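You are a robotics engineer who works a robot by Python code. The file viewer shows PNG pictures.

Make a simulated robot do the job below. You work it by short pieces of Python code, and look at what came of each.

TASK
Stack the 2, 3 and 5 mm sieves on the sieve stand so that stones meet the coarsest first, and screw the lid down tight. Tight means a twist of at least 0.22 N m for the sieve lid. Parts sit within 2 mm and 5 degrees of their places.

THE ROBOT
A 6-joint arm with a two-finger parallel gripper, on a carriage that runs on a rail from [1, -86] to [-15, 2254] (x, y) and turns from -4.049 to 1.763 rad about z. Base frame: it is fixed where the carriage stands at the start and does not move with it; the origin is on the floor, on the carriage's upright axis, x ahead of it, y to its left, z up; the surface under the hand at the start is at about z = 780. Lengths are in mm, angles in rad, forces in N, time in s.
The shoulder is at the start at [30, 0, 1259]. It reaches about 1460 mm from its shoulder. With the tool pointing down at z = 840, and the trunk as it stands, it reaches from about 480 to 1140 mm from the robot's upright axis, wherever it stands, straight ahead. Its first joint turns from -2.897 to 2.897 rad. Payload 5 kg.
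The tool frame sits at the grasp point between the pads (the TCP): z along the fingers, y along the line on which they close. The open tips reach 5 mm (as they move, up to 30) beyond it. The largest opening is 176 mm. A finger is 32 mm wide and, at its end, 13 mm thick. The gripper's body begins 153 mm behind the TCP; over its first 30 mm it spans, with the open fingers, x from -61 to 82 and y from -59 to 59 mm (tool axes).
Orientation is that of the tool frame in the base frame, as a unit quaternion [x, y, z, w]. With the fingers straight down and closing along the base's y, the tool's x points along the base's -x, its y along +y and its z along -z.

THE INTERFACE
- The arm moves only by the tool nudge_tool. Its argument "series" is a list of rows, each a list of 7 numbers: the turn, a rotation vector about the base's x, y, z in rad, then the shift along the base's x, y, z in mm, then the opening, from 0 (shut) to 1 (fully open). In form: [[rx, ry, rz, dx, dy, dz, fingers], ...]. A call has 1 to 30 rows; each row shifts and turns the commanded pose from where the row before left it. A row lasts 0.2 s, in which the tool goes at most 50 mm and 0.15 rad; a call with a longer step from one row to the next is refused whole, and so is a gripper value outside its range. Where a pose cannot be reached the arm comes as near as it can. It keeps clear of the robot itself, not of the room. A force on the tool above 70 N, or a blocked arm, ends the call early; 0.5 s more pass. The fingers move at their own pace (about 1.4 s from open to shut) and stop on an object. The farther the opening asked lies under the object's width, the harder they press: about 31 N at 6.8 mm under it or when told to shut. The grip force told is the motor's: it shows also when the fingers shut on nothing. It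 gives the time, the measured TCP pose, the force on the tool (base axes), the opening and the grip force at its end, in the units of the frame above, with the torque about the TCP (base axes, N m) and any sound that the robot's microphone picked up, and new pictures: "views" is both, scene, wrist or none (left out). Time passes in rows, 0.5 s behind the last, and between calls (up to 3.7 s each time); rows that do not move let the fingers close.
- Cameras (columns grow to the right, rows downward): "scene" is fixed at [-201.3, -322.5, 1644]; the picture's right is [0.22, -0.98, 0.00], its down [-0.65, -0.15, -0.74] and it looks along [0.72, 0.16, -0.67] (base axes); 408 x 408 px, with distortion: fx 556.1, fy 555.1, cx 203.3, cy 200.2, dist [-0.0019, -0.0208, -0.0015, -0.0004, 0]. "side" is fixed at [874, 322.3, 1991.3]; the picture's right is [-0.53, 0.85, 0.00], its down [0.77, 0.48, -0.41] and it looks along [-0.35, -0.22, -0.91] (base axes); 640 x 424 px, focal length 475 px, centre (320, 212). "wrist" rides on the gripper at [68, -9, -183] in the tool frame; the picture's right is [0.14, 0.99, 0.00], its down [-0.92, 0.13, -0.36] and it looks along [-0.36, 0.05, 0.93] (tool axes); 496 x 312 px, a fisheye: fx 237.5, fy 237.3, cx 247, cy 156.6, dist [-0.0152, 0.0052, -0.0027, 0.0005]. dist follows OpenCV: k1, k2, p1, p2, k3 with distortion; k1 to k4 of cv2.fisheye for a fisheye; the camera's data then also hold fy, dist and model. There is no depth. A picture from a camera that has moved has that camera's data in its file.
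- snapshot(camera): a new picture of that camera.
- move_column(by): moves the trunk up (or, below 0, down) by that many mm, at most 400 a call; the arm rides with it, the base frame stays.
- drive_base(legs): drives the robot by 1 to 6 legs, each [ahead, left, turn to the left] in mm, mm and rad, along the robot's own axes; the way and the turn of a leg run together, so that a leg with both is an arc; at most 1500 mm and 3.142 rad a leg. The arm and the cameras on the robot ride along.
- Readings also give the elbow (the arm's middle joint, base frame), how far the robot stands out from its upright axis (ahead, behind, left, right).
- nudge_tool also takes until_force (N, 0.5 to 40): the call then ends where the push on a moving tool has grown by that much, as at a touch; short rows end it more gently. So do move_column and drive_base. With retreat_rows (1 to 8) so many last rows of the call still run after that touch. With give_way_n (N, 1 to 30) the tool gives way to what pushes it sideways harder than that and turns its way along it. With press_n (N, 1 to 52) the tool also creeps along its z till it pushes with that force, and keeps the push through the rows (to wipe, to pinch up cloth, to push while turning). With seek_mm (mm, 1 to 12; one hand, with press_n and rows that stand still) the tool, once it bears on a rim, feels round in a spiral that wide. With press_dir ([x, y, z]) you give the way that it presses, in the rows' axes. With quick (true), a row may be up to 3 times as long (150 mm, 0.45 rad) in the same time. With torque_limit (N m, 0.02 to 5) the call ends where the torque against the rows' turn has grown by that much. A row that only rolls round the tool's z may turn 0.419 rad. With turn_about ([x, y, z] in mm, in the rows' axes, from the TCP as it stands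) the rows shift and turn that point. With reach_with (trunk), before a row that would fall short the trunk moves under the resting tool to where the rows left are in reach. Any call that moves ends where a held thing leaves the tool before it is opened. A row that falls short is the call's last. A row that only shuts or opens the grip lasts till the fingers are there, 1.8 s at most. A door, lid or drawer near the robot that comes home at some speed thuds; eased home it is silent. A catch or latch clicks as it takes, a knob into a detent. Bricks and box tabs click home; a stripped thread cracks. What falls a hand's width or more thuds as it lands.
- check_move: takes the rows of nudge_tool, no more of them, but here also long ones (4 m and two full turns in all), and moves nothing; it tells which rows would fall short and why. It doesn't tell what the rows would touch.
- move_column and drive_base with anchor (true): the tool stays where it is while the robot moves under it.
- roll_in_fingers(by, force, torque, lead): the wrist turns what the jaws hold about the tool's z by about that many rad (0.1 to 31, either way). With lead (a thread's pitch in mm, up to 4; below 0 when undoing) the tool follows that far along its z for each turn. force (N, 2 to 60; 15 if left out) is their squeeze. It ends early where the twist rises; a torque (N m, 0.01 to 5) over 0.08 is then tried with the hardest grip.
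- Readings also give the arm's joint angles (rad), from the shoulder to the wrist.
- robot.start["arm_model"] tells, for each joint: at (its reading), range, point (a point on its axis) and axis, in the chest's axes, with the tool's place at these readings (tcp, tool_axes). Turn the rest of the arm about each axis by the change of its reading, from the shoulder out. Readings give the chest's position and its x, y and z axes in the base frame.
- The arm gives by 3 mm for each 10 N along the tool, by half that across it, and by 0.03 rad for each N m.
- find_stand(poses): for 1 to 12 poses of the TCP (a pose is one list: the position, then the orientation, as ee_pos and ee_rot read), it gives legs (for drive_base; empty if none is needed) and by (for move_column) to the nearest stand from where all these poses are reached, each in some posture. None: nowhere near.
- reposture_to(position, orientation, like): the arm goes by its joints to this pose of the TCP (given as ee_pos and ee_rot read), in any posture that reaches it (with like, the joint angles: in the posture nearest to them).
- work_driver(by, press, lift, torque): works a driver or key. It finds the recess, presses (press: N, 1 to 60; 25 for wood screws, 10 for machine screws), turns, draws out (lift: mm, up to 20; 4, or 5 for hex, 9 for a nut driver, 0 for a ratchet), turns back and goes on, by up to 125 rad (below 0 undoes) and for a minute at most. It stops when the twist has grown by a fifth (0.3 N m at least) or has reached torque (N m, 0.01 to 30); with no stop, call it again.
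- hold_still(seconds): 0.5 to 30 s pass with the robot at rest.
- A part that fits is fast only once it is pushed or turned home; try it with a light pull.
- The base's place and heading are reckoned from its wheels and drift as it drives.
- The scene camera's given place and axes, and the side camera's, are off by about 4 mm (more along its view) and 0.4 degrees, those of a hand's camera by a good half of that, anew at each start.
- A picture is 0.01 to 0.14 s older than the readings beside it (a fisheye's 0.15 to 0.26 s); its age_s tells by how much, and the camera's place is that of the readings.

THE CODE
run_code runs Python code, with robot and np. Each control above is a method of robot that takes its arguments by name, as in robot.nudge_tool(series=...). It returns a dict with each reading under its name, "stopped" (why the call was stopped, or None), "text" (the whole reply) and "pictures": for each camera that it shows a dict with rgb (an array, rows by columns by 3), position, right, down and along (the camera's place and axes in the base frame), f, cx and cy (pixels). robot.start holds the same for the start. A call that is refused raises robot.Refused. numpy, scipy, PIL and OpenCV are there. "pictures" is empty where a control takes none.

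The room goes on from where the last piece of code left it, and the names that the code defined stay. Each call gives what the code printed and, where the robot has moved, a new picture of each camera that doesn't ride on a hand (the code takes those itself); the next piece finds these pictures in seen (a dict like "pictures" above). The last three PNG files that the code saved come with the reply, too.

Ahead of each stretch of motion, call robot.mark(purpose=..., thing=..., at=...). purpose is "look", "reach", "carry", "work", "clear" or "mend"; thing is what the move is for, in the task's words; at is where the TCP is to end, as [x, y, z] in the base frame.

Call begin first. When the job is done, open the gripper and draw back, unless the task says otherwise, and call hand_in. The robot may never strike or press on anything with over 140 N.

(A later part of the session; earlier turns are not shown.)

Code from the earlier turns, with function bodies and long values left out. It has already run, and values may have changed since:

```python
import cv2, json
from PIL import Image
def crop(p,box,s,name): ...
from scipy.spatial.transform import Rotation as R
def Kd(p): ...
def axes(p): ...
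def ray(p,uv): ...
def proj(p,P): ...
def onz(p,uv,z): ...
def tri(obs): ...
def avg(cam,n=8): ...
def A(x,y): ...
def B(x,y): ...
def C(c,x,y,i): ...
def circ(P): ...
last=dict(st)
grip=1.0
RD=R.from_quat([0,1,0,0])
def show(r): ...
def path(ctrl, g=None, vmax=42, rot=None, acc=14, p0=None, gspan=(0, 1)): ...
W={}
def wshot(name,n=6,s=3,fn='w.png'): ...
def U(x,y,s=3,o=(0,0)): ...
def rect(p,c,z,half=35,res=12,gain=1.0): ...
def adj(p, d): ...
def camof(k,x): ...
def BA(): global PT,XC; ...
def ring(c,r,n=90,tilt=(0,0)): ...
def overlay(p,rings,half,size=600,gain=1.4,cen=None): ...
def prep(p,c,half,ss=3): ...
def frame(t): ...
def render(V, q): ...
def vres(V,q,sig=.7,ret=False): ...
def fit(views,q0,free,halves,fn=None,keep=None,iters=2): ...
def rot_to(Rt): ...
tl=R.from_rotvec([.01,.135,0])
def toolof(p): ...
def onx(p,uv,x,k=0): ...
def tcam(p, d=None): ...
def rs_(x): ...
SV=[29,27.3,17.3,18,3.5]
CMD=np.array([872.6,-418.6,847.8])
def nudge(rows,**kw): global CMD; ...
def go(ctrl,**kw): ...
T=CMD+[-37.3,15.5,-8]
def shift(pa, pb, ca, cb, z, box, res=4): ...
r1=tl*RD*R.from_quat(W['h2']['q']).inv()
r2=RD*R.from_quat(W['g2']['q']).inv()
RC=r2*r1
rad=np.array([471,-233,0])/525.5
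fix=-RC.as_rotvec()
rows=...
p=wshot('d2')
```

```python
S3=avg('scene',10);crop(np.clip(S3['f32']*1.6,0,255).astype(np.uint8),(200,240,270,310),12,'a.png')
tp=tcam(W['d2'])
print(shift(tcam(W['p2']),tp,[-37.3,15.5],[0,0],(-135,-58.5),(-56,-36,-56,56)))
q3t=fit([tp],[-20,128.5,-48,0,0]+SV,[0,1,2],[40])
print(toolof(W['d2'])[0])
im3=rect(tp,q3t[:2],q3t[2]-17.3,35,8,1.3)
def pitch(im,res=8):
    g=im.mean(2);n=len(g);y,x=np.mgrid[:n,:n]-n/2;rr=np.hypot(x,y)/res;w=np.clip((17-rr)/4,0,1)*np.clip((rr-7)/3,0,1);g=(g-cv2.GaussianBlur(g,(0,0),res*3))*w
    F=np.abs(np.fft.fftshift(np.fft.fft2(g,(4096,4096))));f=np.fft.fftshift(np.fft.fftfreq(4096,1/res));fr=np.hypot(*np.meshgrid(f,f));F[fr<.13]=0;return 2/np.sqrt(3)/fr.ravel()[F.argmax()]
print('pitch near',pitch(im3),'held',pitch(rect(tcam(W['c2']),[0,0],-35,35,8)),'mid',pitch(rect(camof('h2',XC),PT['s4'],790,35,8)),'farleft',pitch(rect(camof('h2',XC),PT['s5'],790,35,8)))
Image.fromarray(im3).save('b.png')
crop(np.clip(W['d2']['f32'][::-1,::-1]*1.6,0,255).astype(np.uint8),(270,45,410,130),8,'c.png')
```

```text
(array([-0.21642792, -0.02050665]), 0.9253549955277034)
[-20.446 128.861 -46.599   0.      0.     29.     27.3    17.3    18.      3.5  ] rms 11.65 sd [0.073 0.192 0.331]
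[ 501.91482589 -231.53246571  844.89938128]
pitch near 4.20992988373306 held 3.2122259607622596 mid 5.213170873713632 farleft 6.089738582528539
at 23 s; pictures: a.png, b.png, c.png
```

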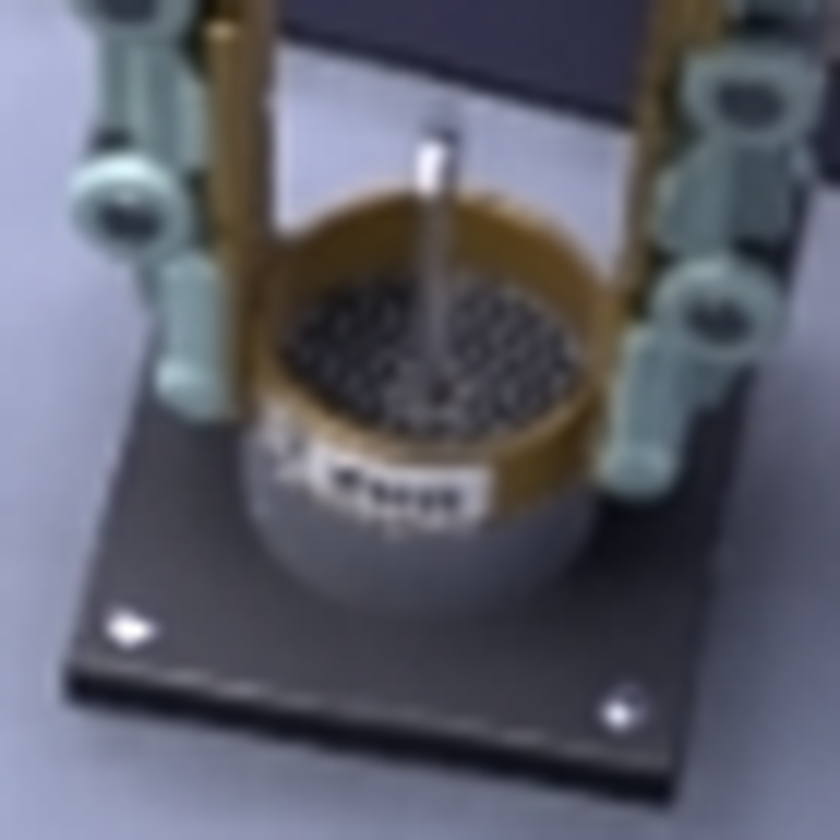

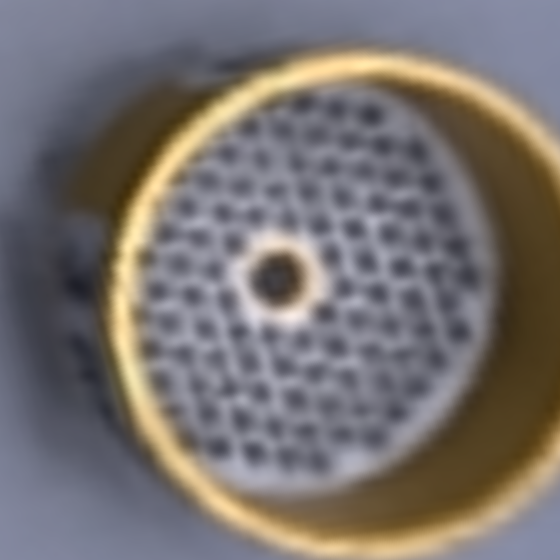

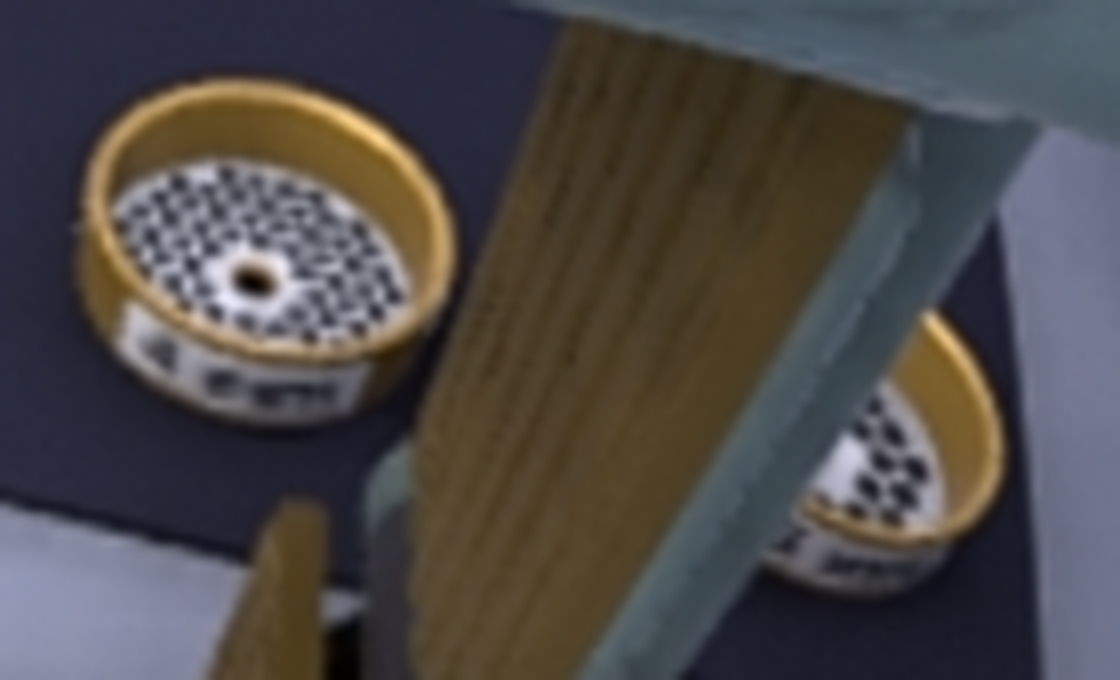

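```python
CMD=np.array([501.35,-232.55,845.0]);POST=CMD[:2].copy()
T3=np.array([CMD[0]+q3t[0],CMD[1]+q3t[1],847.])
def clear_post(rows,o=77):
    P=CMD+np.vstack([np.zeros(3),np.cumsum(np.array(rows)[:,3:6],0)]);t=np.linspace(0,len(P)-1,500);P=np.c_[[np.interp(t,range(len(P)),P[:,k]) for k in range(3)]].T
    m=1e9
    for s in (-1,1):
        dx=np.maximum(np.abs(P[:,0]-POST[0])-20,0);dy=np.maximum(np.abs(P[:,1]+s*(o/2+12)-POST[1])-12,0);dz=np.maximum(P[:,2]-30-878,0)
        m=min(m,np.sqrt(np.maximum(np.hypot(dx,dy)-3,0)**2+dz**2).min())
    return m
grip=.44
rows=go([CMD+[0,0,95],[492,-205,955],[T3[0],T3[1],935],T3],vmax=32,acc=9)
print(clear_post(rows),len(rows),(CMD+np.cumsum(np.array(rows)[:,3:6],0)).round(0).tolist())
assert clear_post(rows)>9
robot.mark(purpose='clear',thing='2 mm sieve',at=list(CMD))
r=nudge([[0,0,0,0,0,0,.44]])
robot.mark(purpose='reach',thing='3 mm sieve',at=[T3[0],T3[1],814])
r=nudge(rows)
p=wshot('h3')
q3t=fit([tcam(p)],[0,0,-48,0,0]+SV,[0,1,2],[44],'a.png')
```

```text
17.873959732371063 11 [[501.0, -233.0, 851.0], [501.0, -232.0, 866.0], [500.0, -229.0, 889.0], [498.0, -217.0, 917.0], [493.0, -191.0, 932.0], [488.0, -161.0, 929.0], [485.0, -134.0, 913.0], [482.0, -114.0, 890.0], [481.0, -106.0, 868.0], [481.0, -104.0, 853.0], [481.0, -104.0, 847.0]]
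{'stopped': None, 'clock': 24.2, 'ee_pos': [502.7, -233.2, 846.6], 'ee_rot': [0.001, 1.0, 0.001, 0.0], 'force': [0.1, -0.4, 0.4], 'moment': [0.0, 0.03, -0.01], 'opening': 77.5, 'grasp_force': 0.0, 'joint angles': [0.459, 0.855, 0.0, 2.368, 0.002, -0.082, -0.457]}
   mean force: [-0.17, 0.16, 0.06]
CMD [ 501.4 -232.6  845. ]
{'stopped': None, 'clock': 26.8, 'ee_pos': [481.8, -103.0, 847.7], 'ee_rot': [0.001, 1.0, 0.001, 0.0], 'force': [1.0, -0.2, 0.3], 'moment': [-0.01, -0.02, -0.01], 'opening': 77.5, 'grasp_force': 0.0, 'joint angles': [0.225, 0.857, 0.0, 2.499, 0.003, -0.215, -0.229]}
CMD [ 480.9 -103.7  847. ]
[  1.105  -0.305 -51.917   0.      0.     29.     27.3    17.3    18.      3.5  ] rms 9.49 sd [0.123 0.078 0.475]
at 27 s; pictures: scene, side, w.png, a.png
```

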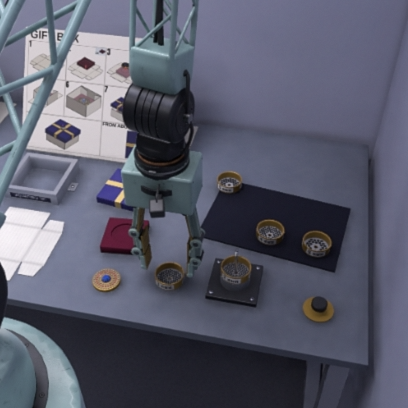

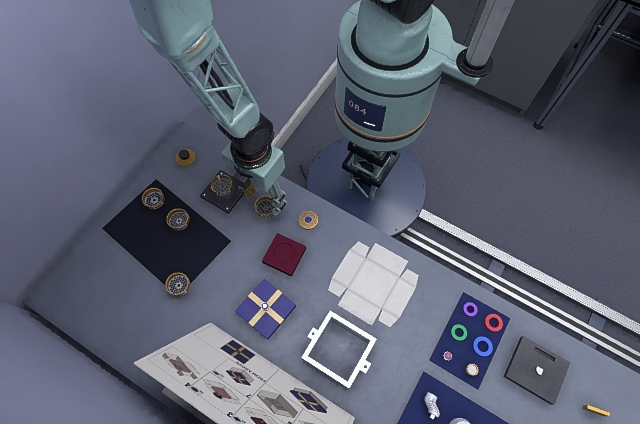

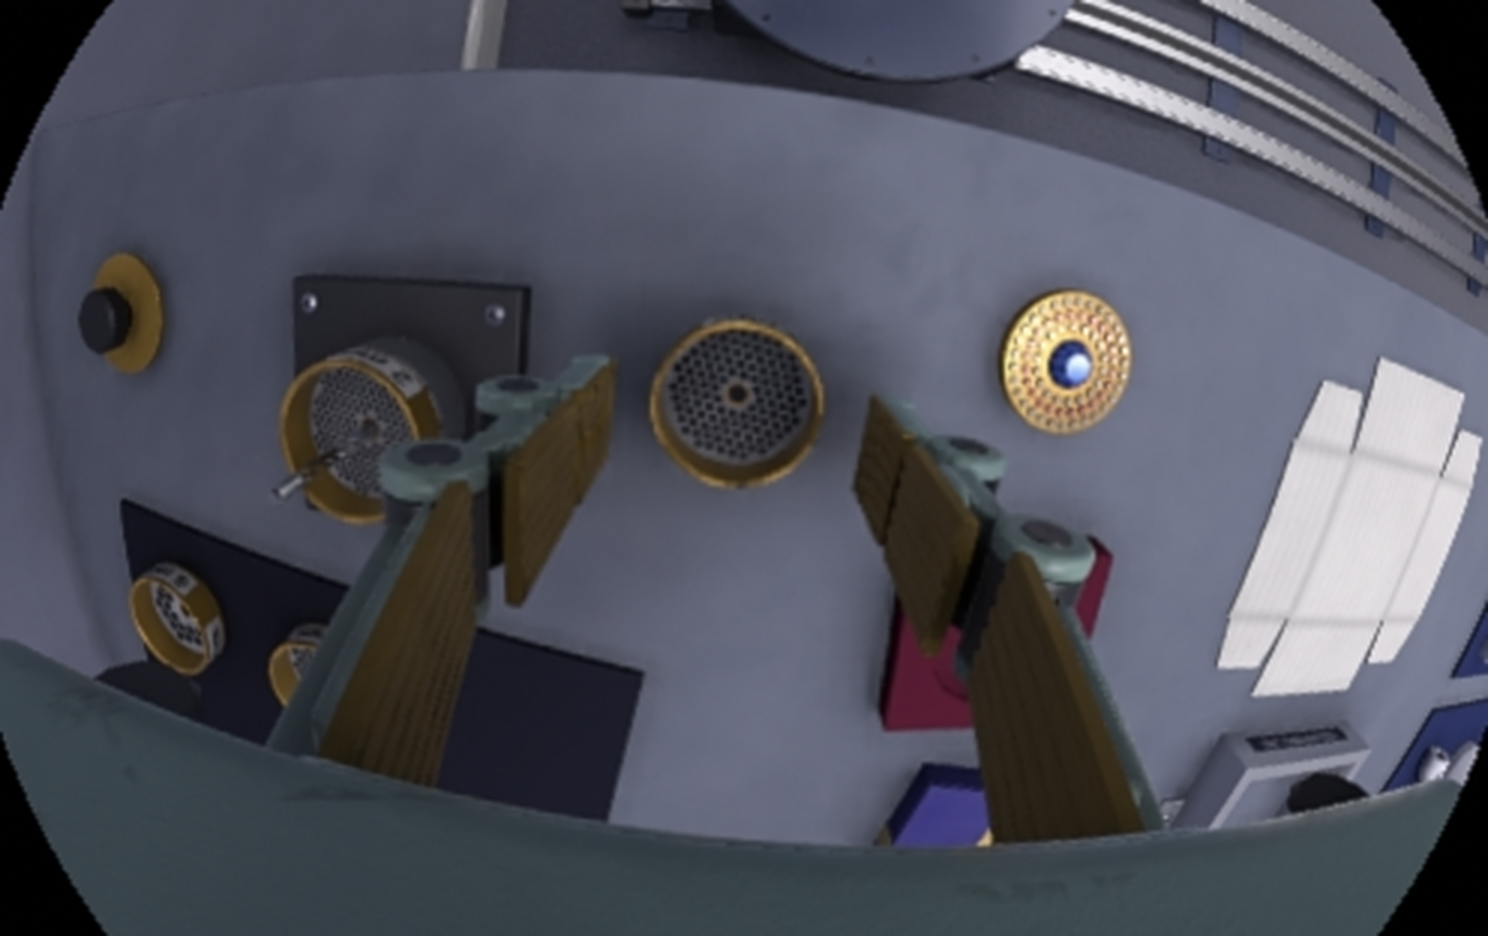

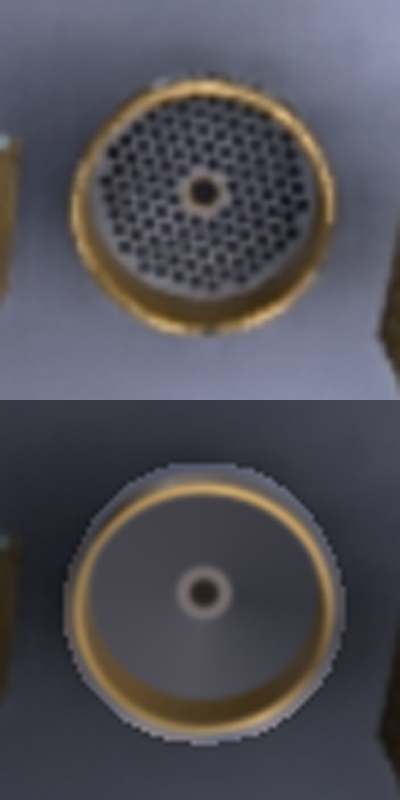

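```python
T=np.array([CMD[0]+.4,CMD[1]-.35,813.3])
r=nudge(go([T],vmax=14,acc=5)+[[0,0,0,0,0,0,.28]])
p=wshot('c3')
qh=fit([tcam(p)],[0,0,-17,0,0]+SV,[0,1,2,3,4],[50],'a.png')
qh=fit([tcam(p)],[0,0,-17.5,0,0]+SV,[0,1],[50])
qh2=fit([tcam(W['d2'])],[0,0,-17.5,0,0]+SV,[0,1],[50])
```

```text
{'stopped': None, 'clock': 28.8, 'ee_pos': [483.5, -105.1, 815.0], 'ee_rot': [0.001, 1.0, 0.001, 0.0], 'force': [-0.5, 1.1, 0.4], 'moment': [0.02, 0.02, 0.01], 'opening': 57.5, 'grasp_force': 23.0, 'joint angles': [0.229, 0.927, 0.0, 2.484, -0.002, -0.269, -0.223]}
CMD [ 481.3 -104.   813.3]
[  0.229   0.15  -17.404  -0.003   0.005  29.     27.3    17.3    18.      3.5  ] rms 8.72 sd [0.145 0.103 0.575 0.008 0.008]
[  0.236   0.121 -17.5     0.      0.     29.     27.3    17.3    18.      3.5  ] rms 8.73 sd [0.056 0.072]
[  0.293  -0.071 -17.5     0.      0.     29.     27.3    17.3    18.      3.5  ] rms 8.78 sd [0.051 0.084]
at 29 s; pictures: scene, side, w.png, a.png
```

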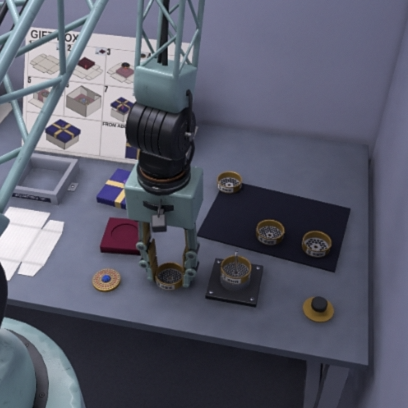

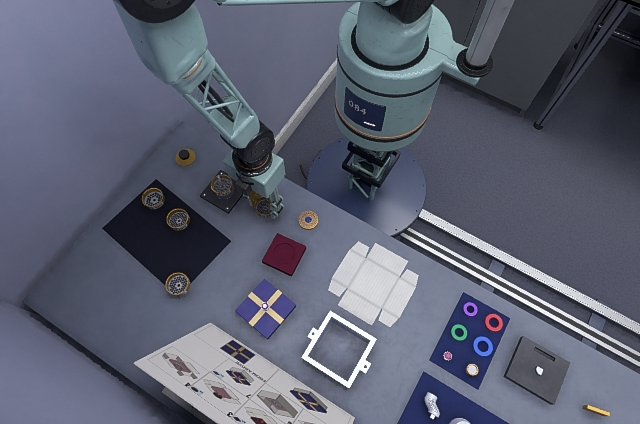

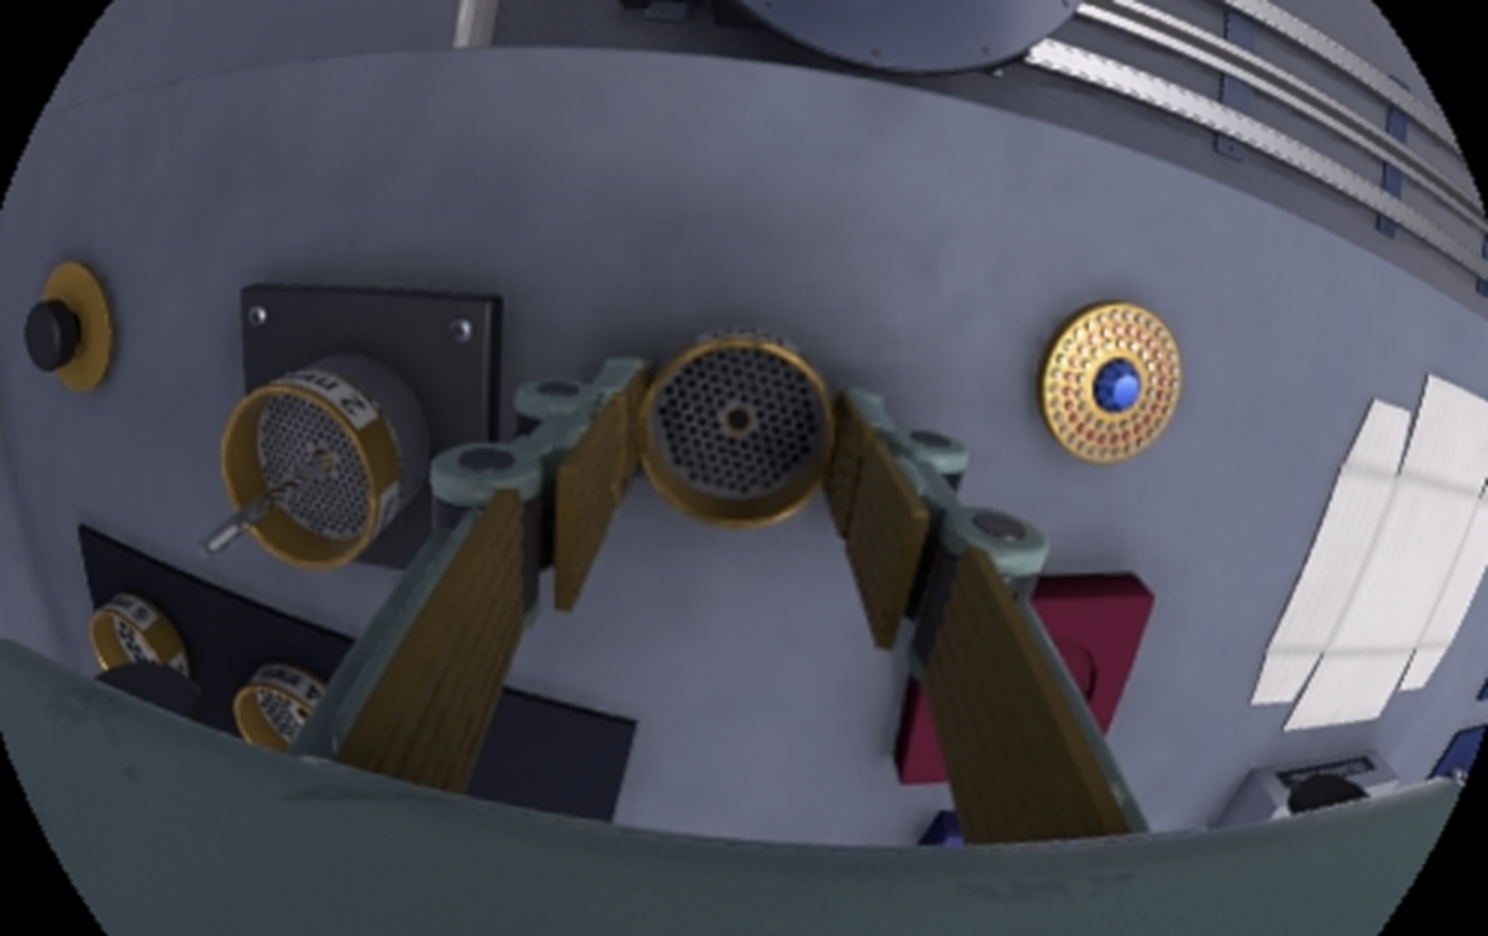

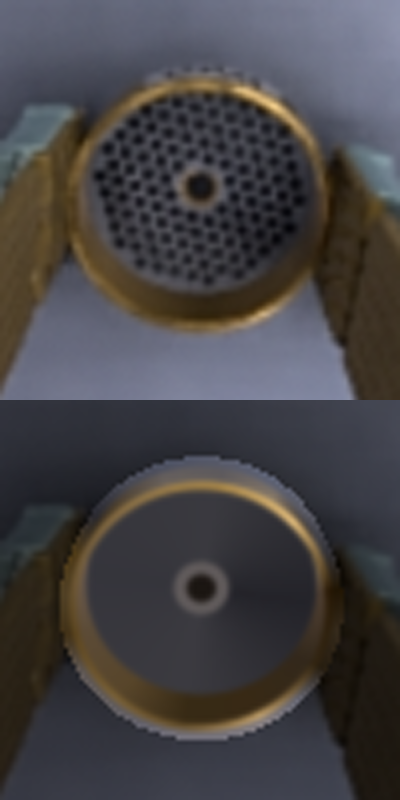

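```python
robot.mark(purpose='carry',thing='3 mm sieve',at=[POST[0],POST[1],863])
T=np.array([POST[0]-.1,POST[1]-.1,915])
rows=go([CMD+[0,0,120],[485,-125,945],T+[0,0,30],T],vmax=30,acc=8)
print(clear_post(rows,58),(CMD+np.cumsum(np.array(rows)[:,3:6],0)).round(0).tolist())
assert clear_post(rows,58)>14
r=nudge(rows)
p=wshot('o3')
print(shift(tcam(W['p2']),tcam(p),[-37.3,15.5],[0,0],(-135,-127),(-56,-33,-56,56)))
qh=fit([tcam(p)],[0,0,-17.5,0,0]+SV,[0,1],[50])
crop(np.clip(p['f32']*1.8,0,255).astype(np.uint8),(195,85,295,185),8,'a.png')
```

```text
24.163582301203814 [[481.0, -104.0, 819.0], [481.0, -104.0, 832.0], [482.0, -105.0, 854.0], [482.0, -110.0, 883.0], [484.0, -121.0, 910.0], [488.0, -144.0, 929.0], [492.0, -172.0, 936.0], [496.0, -201.0, 935.0], [500.0, -221.0, 929.0], [501.0, -231.0, 920.0], [501.0, -233.0, 915.0]]
{'stopped': None, 'clock': 31.5, 'ee_pos': [502.2, -232.8, 915.2], 'ee_rot': [0.001, 1.0, 0.001, -0.001], 'force': [-0.8, -0.1, -1.7], 'moment': [-0.08, -0.1, 0.0], 'opening': 57.5, 'grasp_force': 29.9, 'joint angles': [0.459, 0.723, 0.0, 2.382, -0.003, 0.04, -0.454]}
CMD [ 501.2 -232.6  915. ]
(array([ 0.7513333, -0.6074785]), 0.9244559709750895)
[  0.108  -0.015 -17.5     0.      0.     29.     27.3    17.3    18.      3.5  ] rms 9.52 sd [0.054 0.082]
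at 31 s; pictures: scene, side, w.png, b.png, a.png
```

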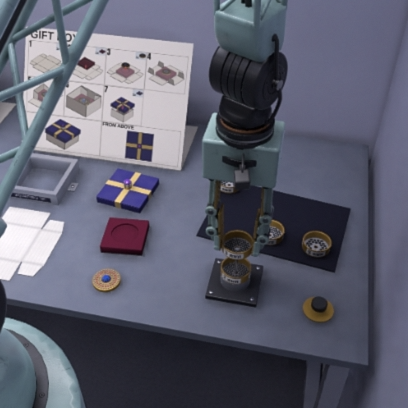

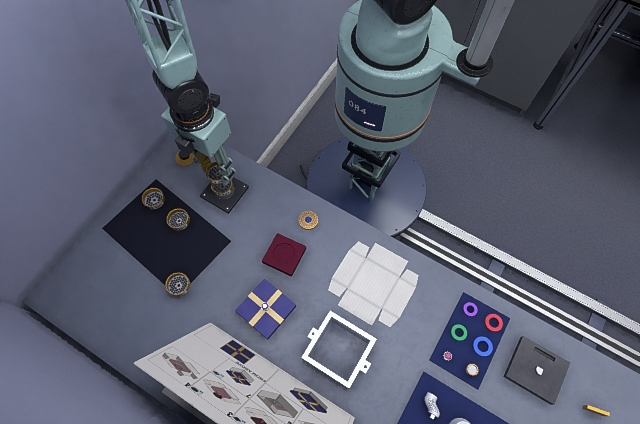

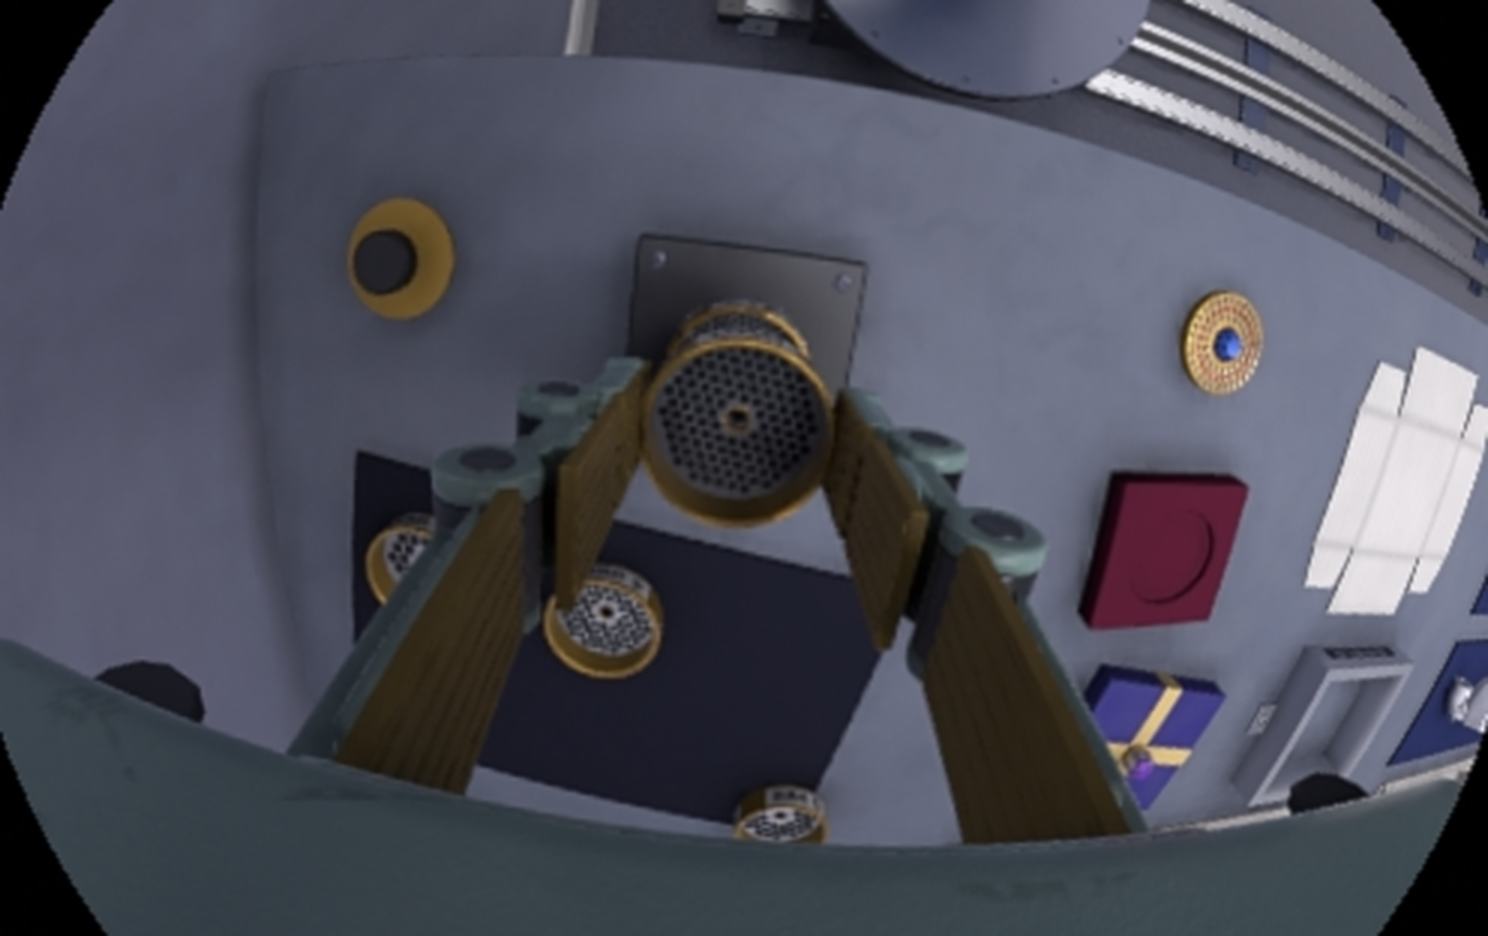

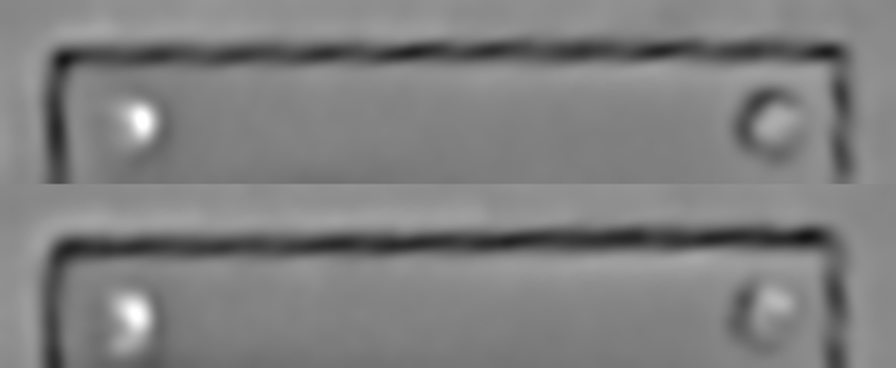

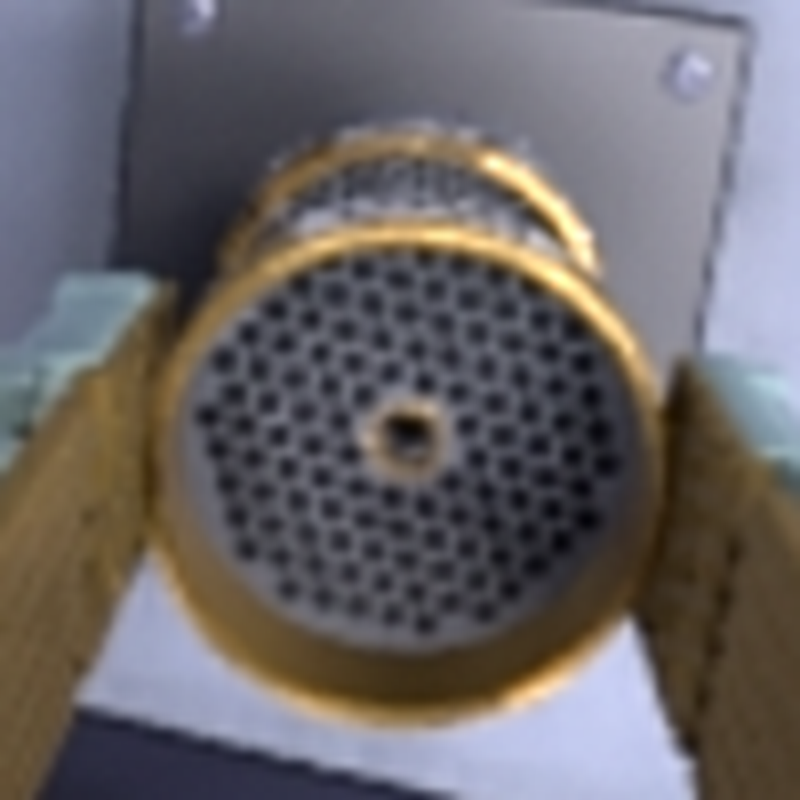

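```python
rows=[[0,0,0,.1,-.15,-.7,grip],[0,0,0,.1,-.15,-1.3,grip]]+[[0,0,0,0,0,-2,grip]]*5+[[0,0,0,0,0,-3.5,grip]]+[[0,0,0,0,0,-4.8,grip]]*6+[[0,0,0,0,0,-3.2,grip]]+[[0,0,0,0,0,-1.5,grip]]*8
XY=CMD[:2]+[.2,-.3]
r=nudge(rows,until_force=6)
p=wshot('d3');print(toolof(p)[0])
print(shift(tcam(W['p2']),tcam(p),[-37.3,15.5],[0,0],(-135,-76.5),(-56,-36,-56,56)))
S3=avg('scene',10);crop(np.clip(S3['f32']*1.6,0,255).astype(np.uint8),(200,240,270,310),12,'a.png')
```

```text
{'stopped': "stopped in row 21: the force on the tool changed by as much as was asked; the commanded pose now lies on the row's line, as far along as the tool got", 'clock': 36.1, 'ee_pos': [502.4, -233.2, 861.5], 'ee_rot': [0.001, 1.0, 0.001, -0.001], 'force': [0.9, -0.4, -0.5], 'moment': [-0.01, 0.02, -0.01], 'opening': 57.5, 'grasp_force': 29.9, 'joint angles': [0.459, 0.824, 0.0, 2.374, -0.002, -0.054, -0.454]}
   stopped in row 21: the force on the tool changed by as much as was asked; the commanded pose now lies on the row's line, as far along as the tool got
CMD [ 502.4 -233.2  861.5]
[ 501.08449183 -230.02533641  861.09904786]
(array([ 0.40285489, -0.32736155]), 0.9205152821686731)
at 36 s; pictures: scene, side, w.png, b.png, a.png
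```

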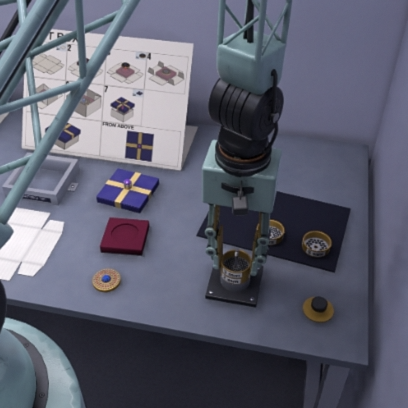

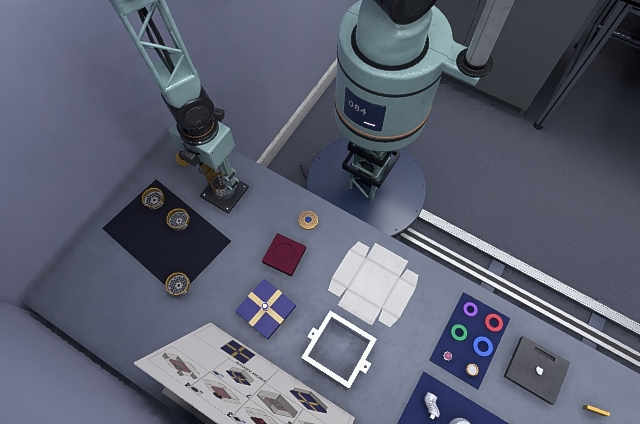

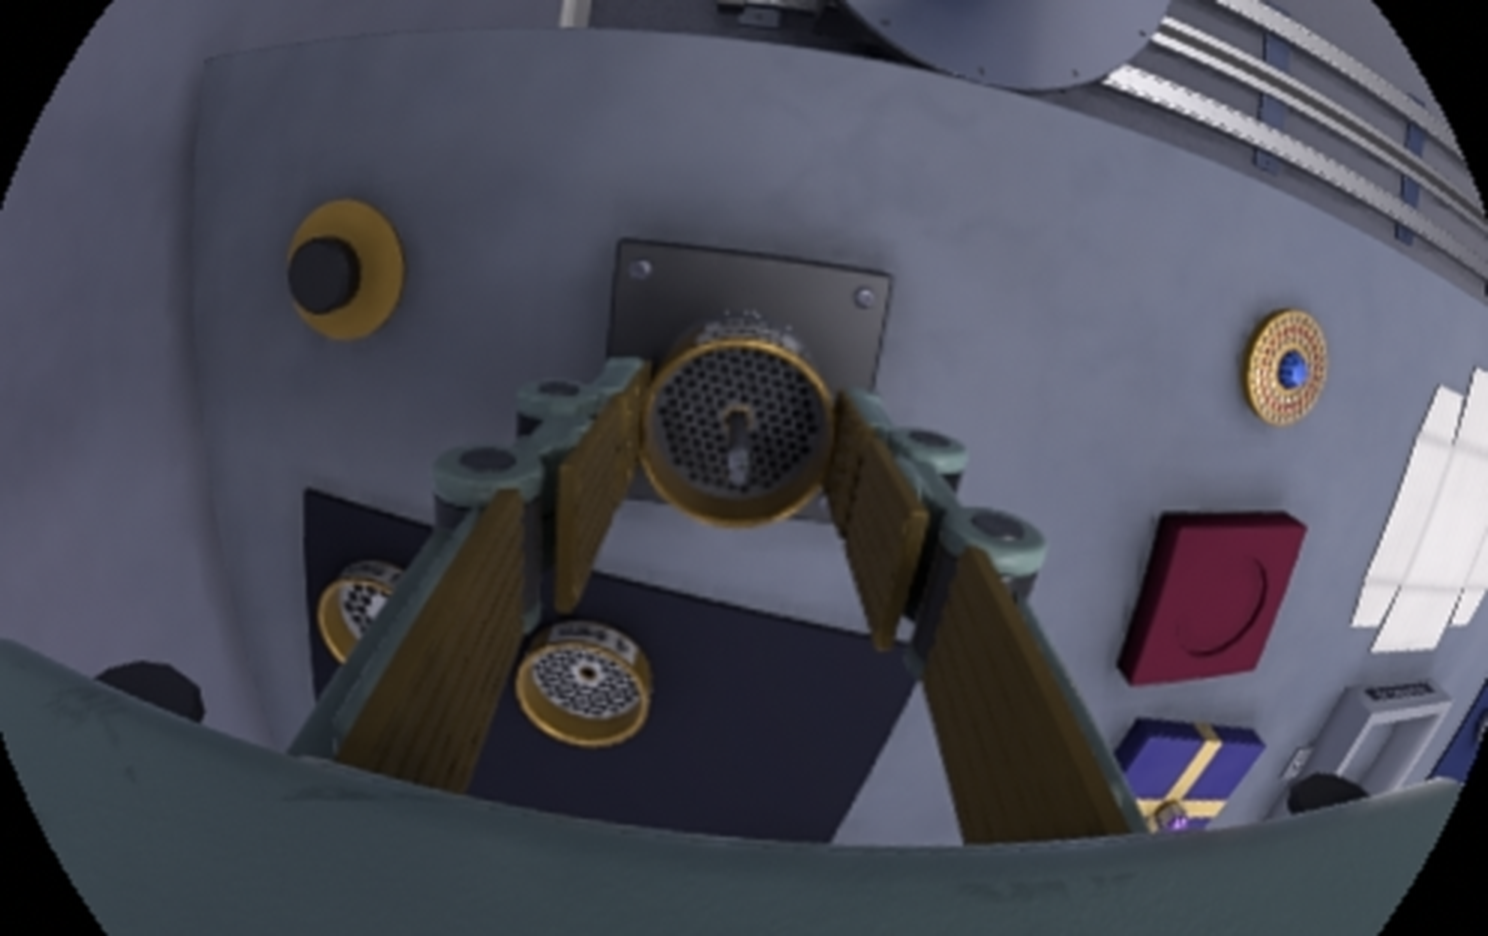

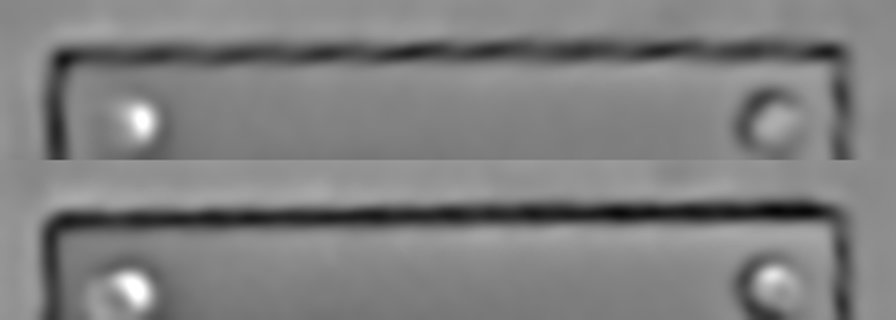

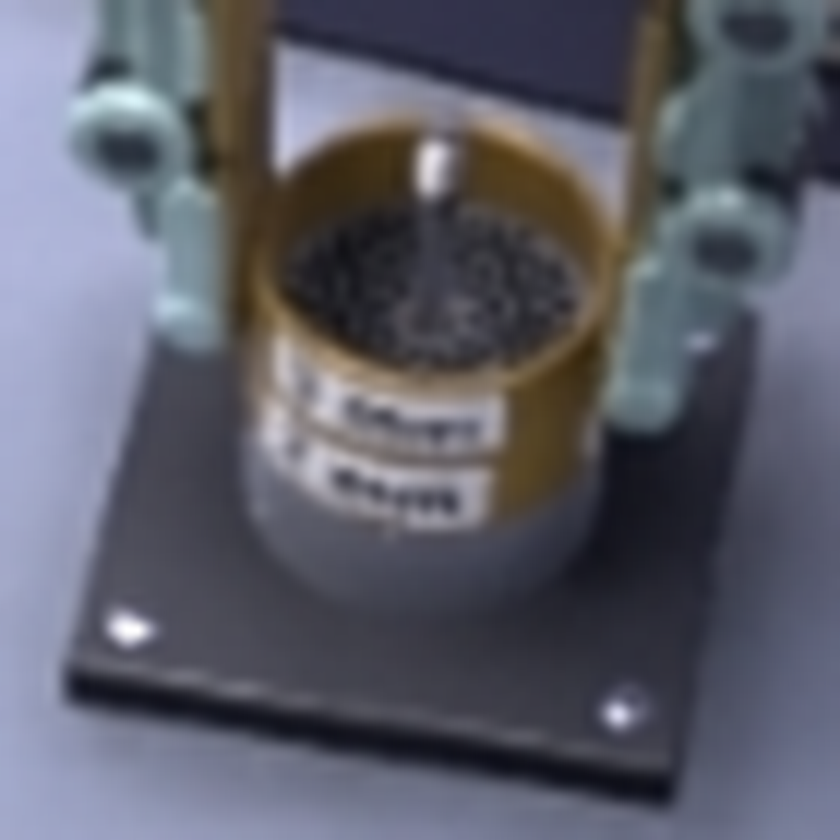

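```python
CMD=np.array([XY[0],XY[1],861.3])
T5=np.array([785.0,-168.5,852.])
grip=.44
rows=go([CMD+[5,0,65],[700,-190,915],T5+[0,0,45],T5],vmax=42,acc=10)
print(clear_post(rows),(CMD+np.cumsum(np.array(rows)[:,3:6],0)).round(0).tolist())
assert clear_post(rows)>15
robot.mark(purpose='clear',thing='3 mm sieve',at=list(CMD))
r=nudge([[0,0,0,0,0,0,.44]])
robot.mark(purpose='reach',thing='5 mm sieve',at=[T5[0],T5[1],819])
r=nudge(rows)
p=wshot('h5')
q5t=fit([tcam(p)],[0,0,-48,0,0]+SV,[0,1,2,3,4],[44],'a.png')
q5t=fit([tcam(p)],[0,0,-50,0,0]+SV,[0,1],[44])
```

```text
31.15490353369362 [[503.0, -233.0, 868.0], [512.0, -231.0, 881.0], [533.0, -226.0, 894.0], [567.0, -219.0, 903.0], [606.0, -210.0, 907.0], [645.0, -201.0, 907.0], [684.0, -192.0, 904.0], [723.0, -183.0, 897.0], [756.0, -176.0, 887.0], [776.0, -171.0, 873.0], [784.0, -169.0, 859.0], [785.0, -168.0, 852.0]]
{'stopped': None, 'clock': 36.9, 'ee_pos': [502.4, -233.2, 861.5], 'ee_rot': [0.001, 1.0, 0.001, -0.001], 'force': [-0.2, -0.9, 0.0], 'moment': [0.02, -0.05, 0.0], 'opening': 78.1, 'grasp_force': 0.0, 'joint angles': [0.459, 0.824, 0.0, 2.374, -0.003, -0.054, -0.452]}
   mean force: [0.35, -0.57, 0.11]
CMD [ 501.4 -233.   861.3]
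{'stopped': None, 'clock': 39.8, 'ee_pos': [786.0, -168.2, 854.0], 'ee_rot': [0.002, 1.0, 0.0, -0.002], 'force': [0.5, -0.2, -0.4], 'moment': [-0.01, 0.03, 0.02], 'opening': 78.1, 'grasp_force': 0.0, 'joint angles': [0.218, 0.942, 0.0, 1.801, -0.002, 0.4, -0.215]}
CMD [ 785.  -168.5  852. ]
[ -0.632   0.601 -50.368   0.003  -0.001  29.     27.3    17.3    18.      3.5  ] rms 16.14 sd [0.195 0.129 0.872 0.012 0.01 ]
[ -0.708   0.613 -50.      0.      0.     29.     27.3    17.3    18.      3.5  ] rms 16.12 sd [0.094 0.097]
at 40 s; pictures: scene, side, w.png, a.png
```

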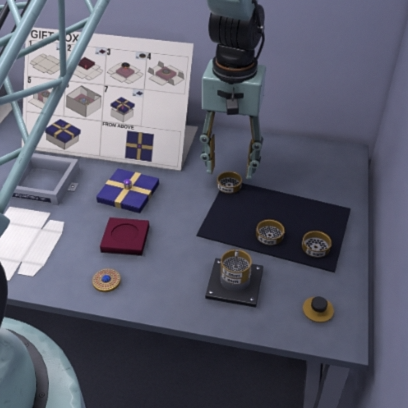

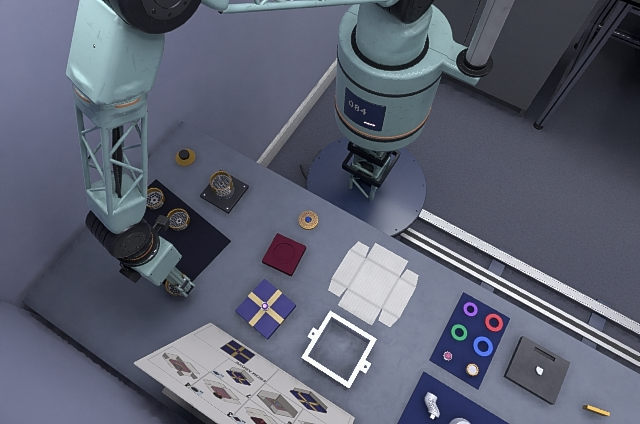

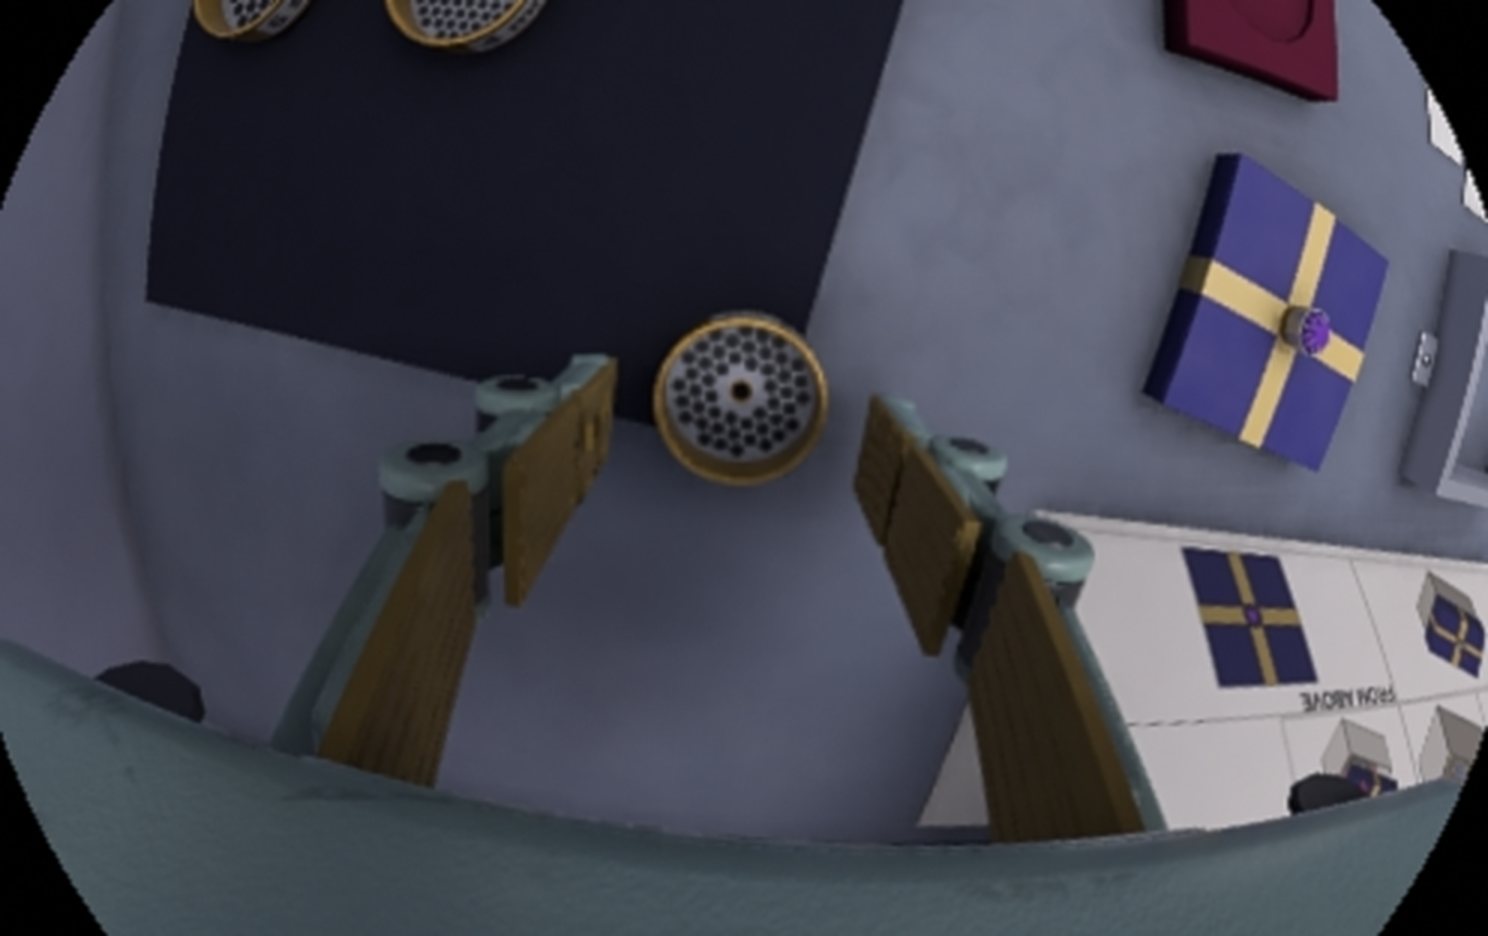

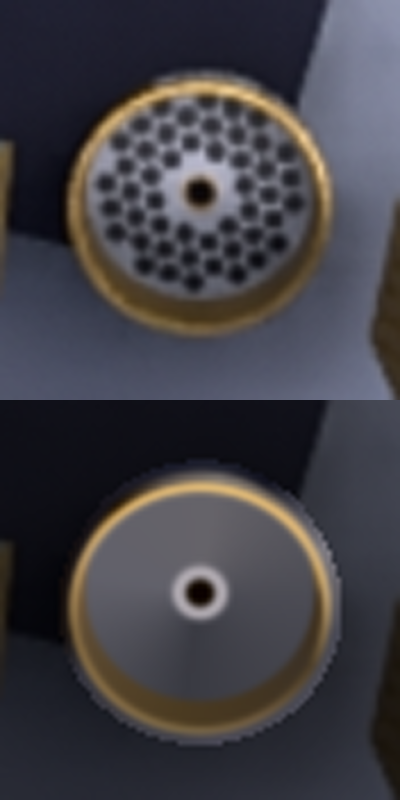

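```python
T=CMD+[-.8,.6,-33.3]
r=nudge(go([T],vmax=14,acc=5)+[[0,0,0,0,0,0,.28]])
p=wshot('c5',s=2)
qh=fit([tcam(p)],[0,0,-17,0,0]+SV,[0,1,2,3,4],[50],'a.png')
qh=fit([tcam(p)],[0,0,-17.5,0,0]+SV,[0,1],[50])
print(pitch(rect(tcam(p),qh[:2],-35,35,8)))
```

```text
{'stopped': None, 'clock': 41.8, 'ee_pos': [783.7, -169.7, 820.1], 'ee_rot': [0.002, 1.0, 0.0, -0.002], 'force': [-1.5, 0.5, 0.2], 'moment': [-0.02, 0.01, 0.0], 'opening': 58.0, 'grasp_force': 24.9, 'joint angles': [0.22, 0.988, 0.0, 1.796, 0.0, 0.36, -0.218]}
CMD [ 784.2 -167.9  818.7]
[  0.909  -0.374 -17.295   0.013   0.011  29.     27.3    17.3    18.      3.5  ] rms 13.78 sd [0.202 0.134 0.843 0.009 0.008]
[  0.891  -0.18  -17.5     0.      0.     29.     27.3    17.3    18.      3.5  ] rms 13.81 sd [0.076 0.102]
6.170130301140338
at 42 s; pictures: scene, side, w.png, a.png
```

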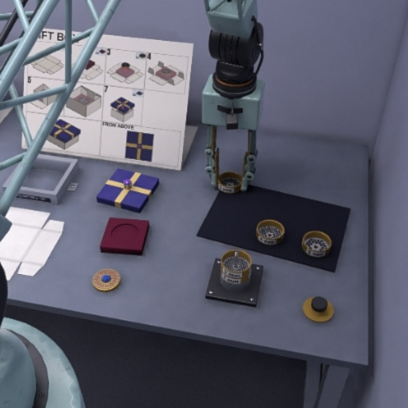

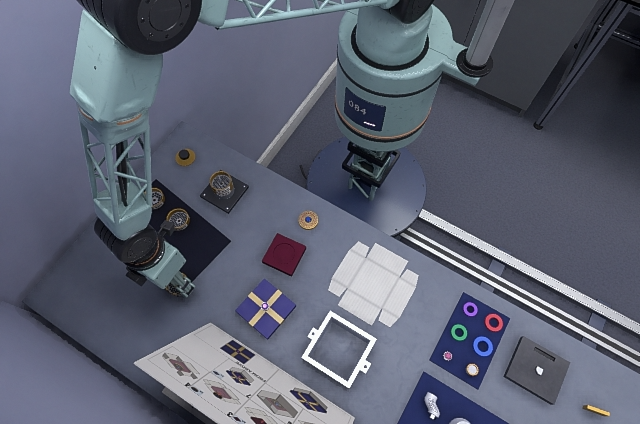

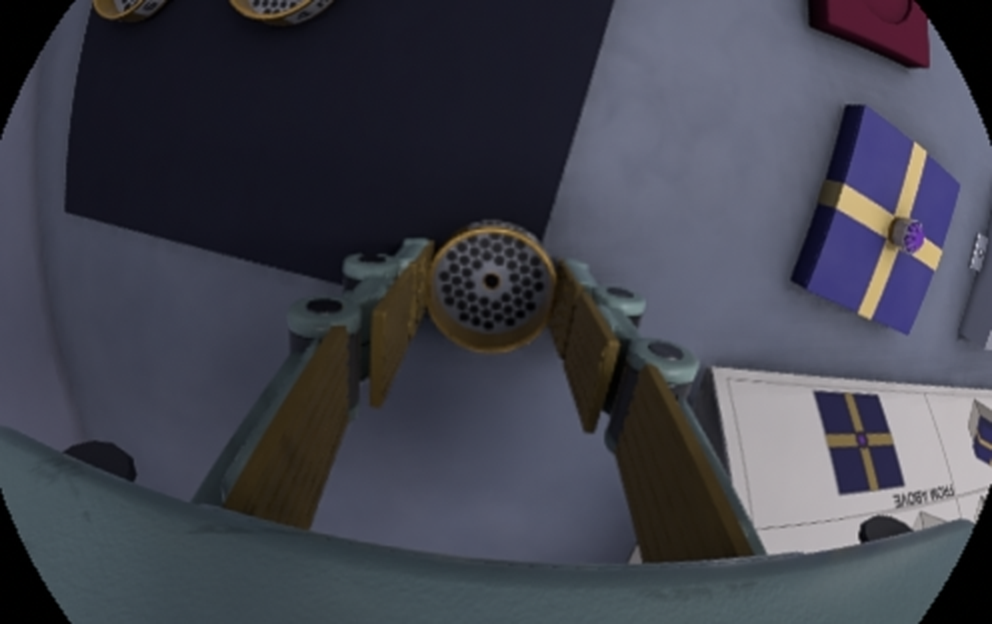

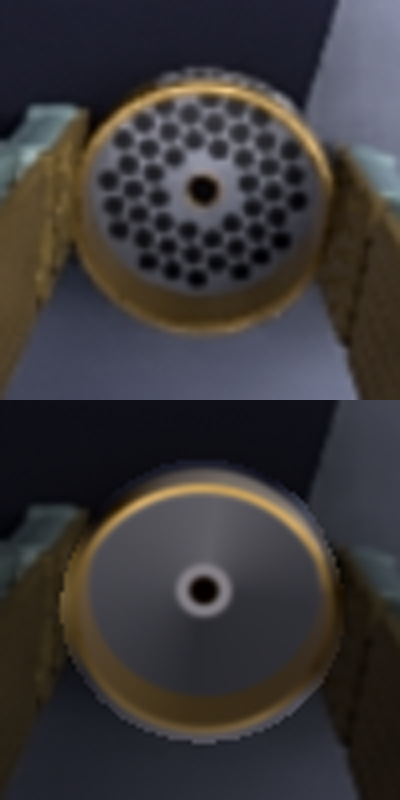

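```python
T=np.array([501.5-.65,-232.85,915])
robot.mark(purpose='carry',thing='5 mm sieve',at=[T[0],T[1],878])
rows=go([CMD+[0,0,95],[660,-196,945],T+[0,0,35],T],vmax=42,acc=9)
print(clear_post(rows,58),(CMD+np.cumsum(np.array(rows)[:,3:6],0)).round(0).tolist())
r=nudge(rows)
p=wshot('o5',s=2)
print(shift(tcam(W['p2']),tcam(p),[-37.3,15.5],[0,0],(-135,-127),(-56,-33,-56,56)))
qh=fit([tcam(p)],[0,0,-17.5,0,0]+SV,[0,1],[50])
crop(np.clip(p['f32']*1.8,0,255).astype(np.uint8),(195,85,295,185),8,'a.png')
```

```text
26.63625349030905 [[784.0, -168.0, 825.0], [782.0, -168.0, 839.0], [773.0, -170.0, 861.0], [753.0, -175.0, 885.0], [720.0, -183.0, 906.0], [683.0, -191.0, 920.0], [645.0, -200.0, 929.0], [606.0, -209.0, 935.0], [567.0, -218.0, 936.0], [536.0, -225.0, 934.0], [514.0, -230.0, 929.0], [503.0, -232.0, 921.0], [501.0, -233.0, 915.0]]
{'stopped': None, 'clock': 44.9, 'ee_pos': [500.3, -232.0, 915.7], 'ee_rot': [0.002, 1.0, 0.001, -0.002], 'force': [0.4, -0.1, -1.4], 'moment': [0.01, -0.04, 0.03], 'opening': 58.0, 'grasp_force': 24.7, 'joint angles': [0.459, 0.721, 0.0, 2.381, 0.0, 0.044, -0.457]}
CMD [ 500.8 -232.8  915. ]
(array([ 0.87084806, -1.58630323]), 0.9116669180128059)
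[  0.916  -0.156 -17.5     0.      0.     29.     27.3    17.3    18.      3.5  ] rms 11.88 sd [0.06  0.093]
at 45 s; pictures: scene, side, w.png, b.png, a.png
```

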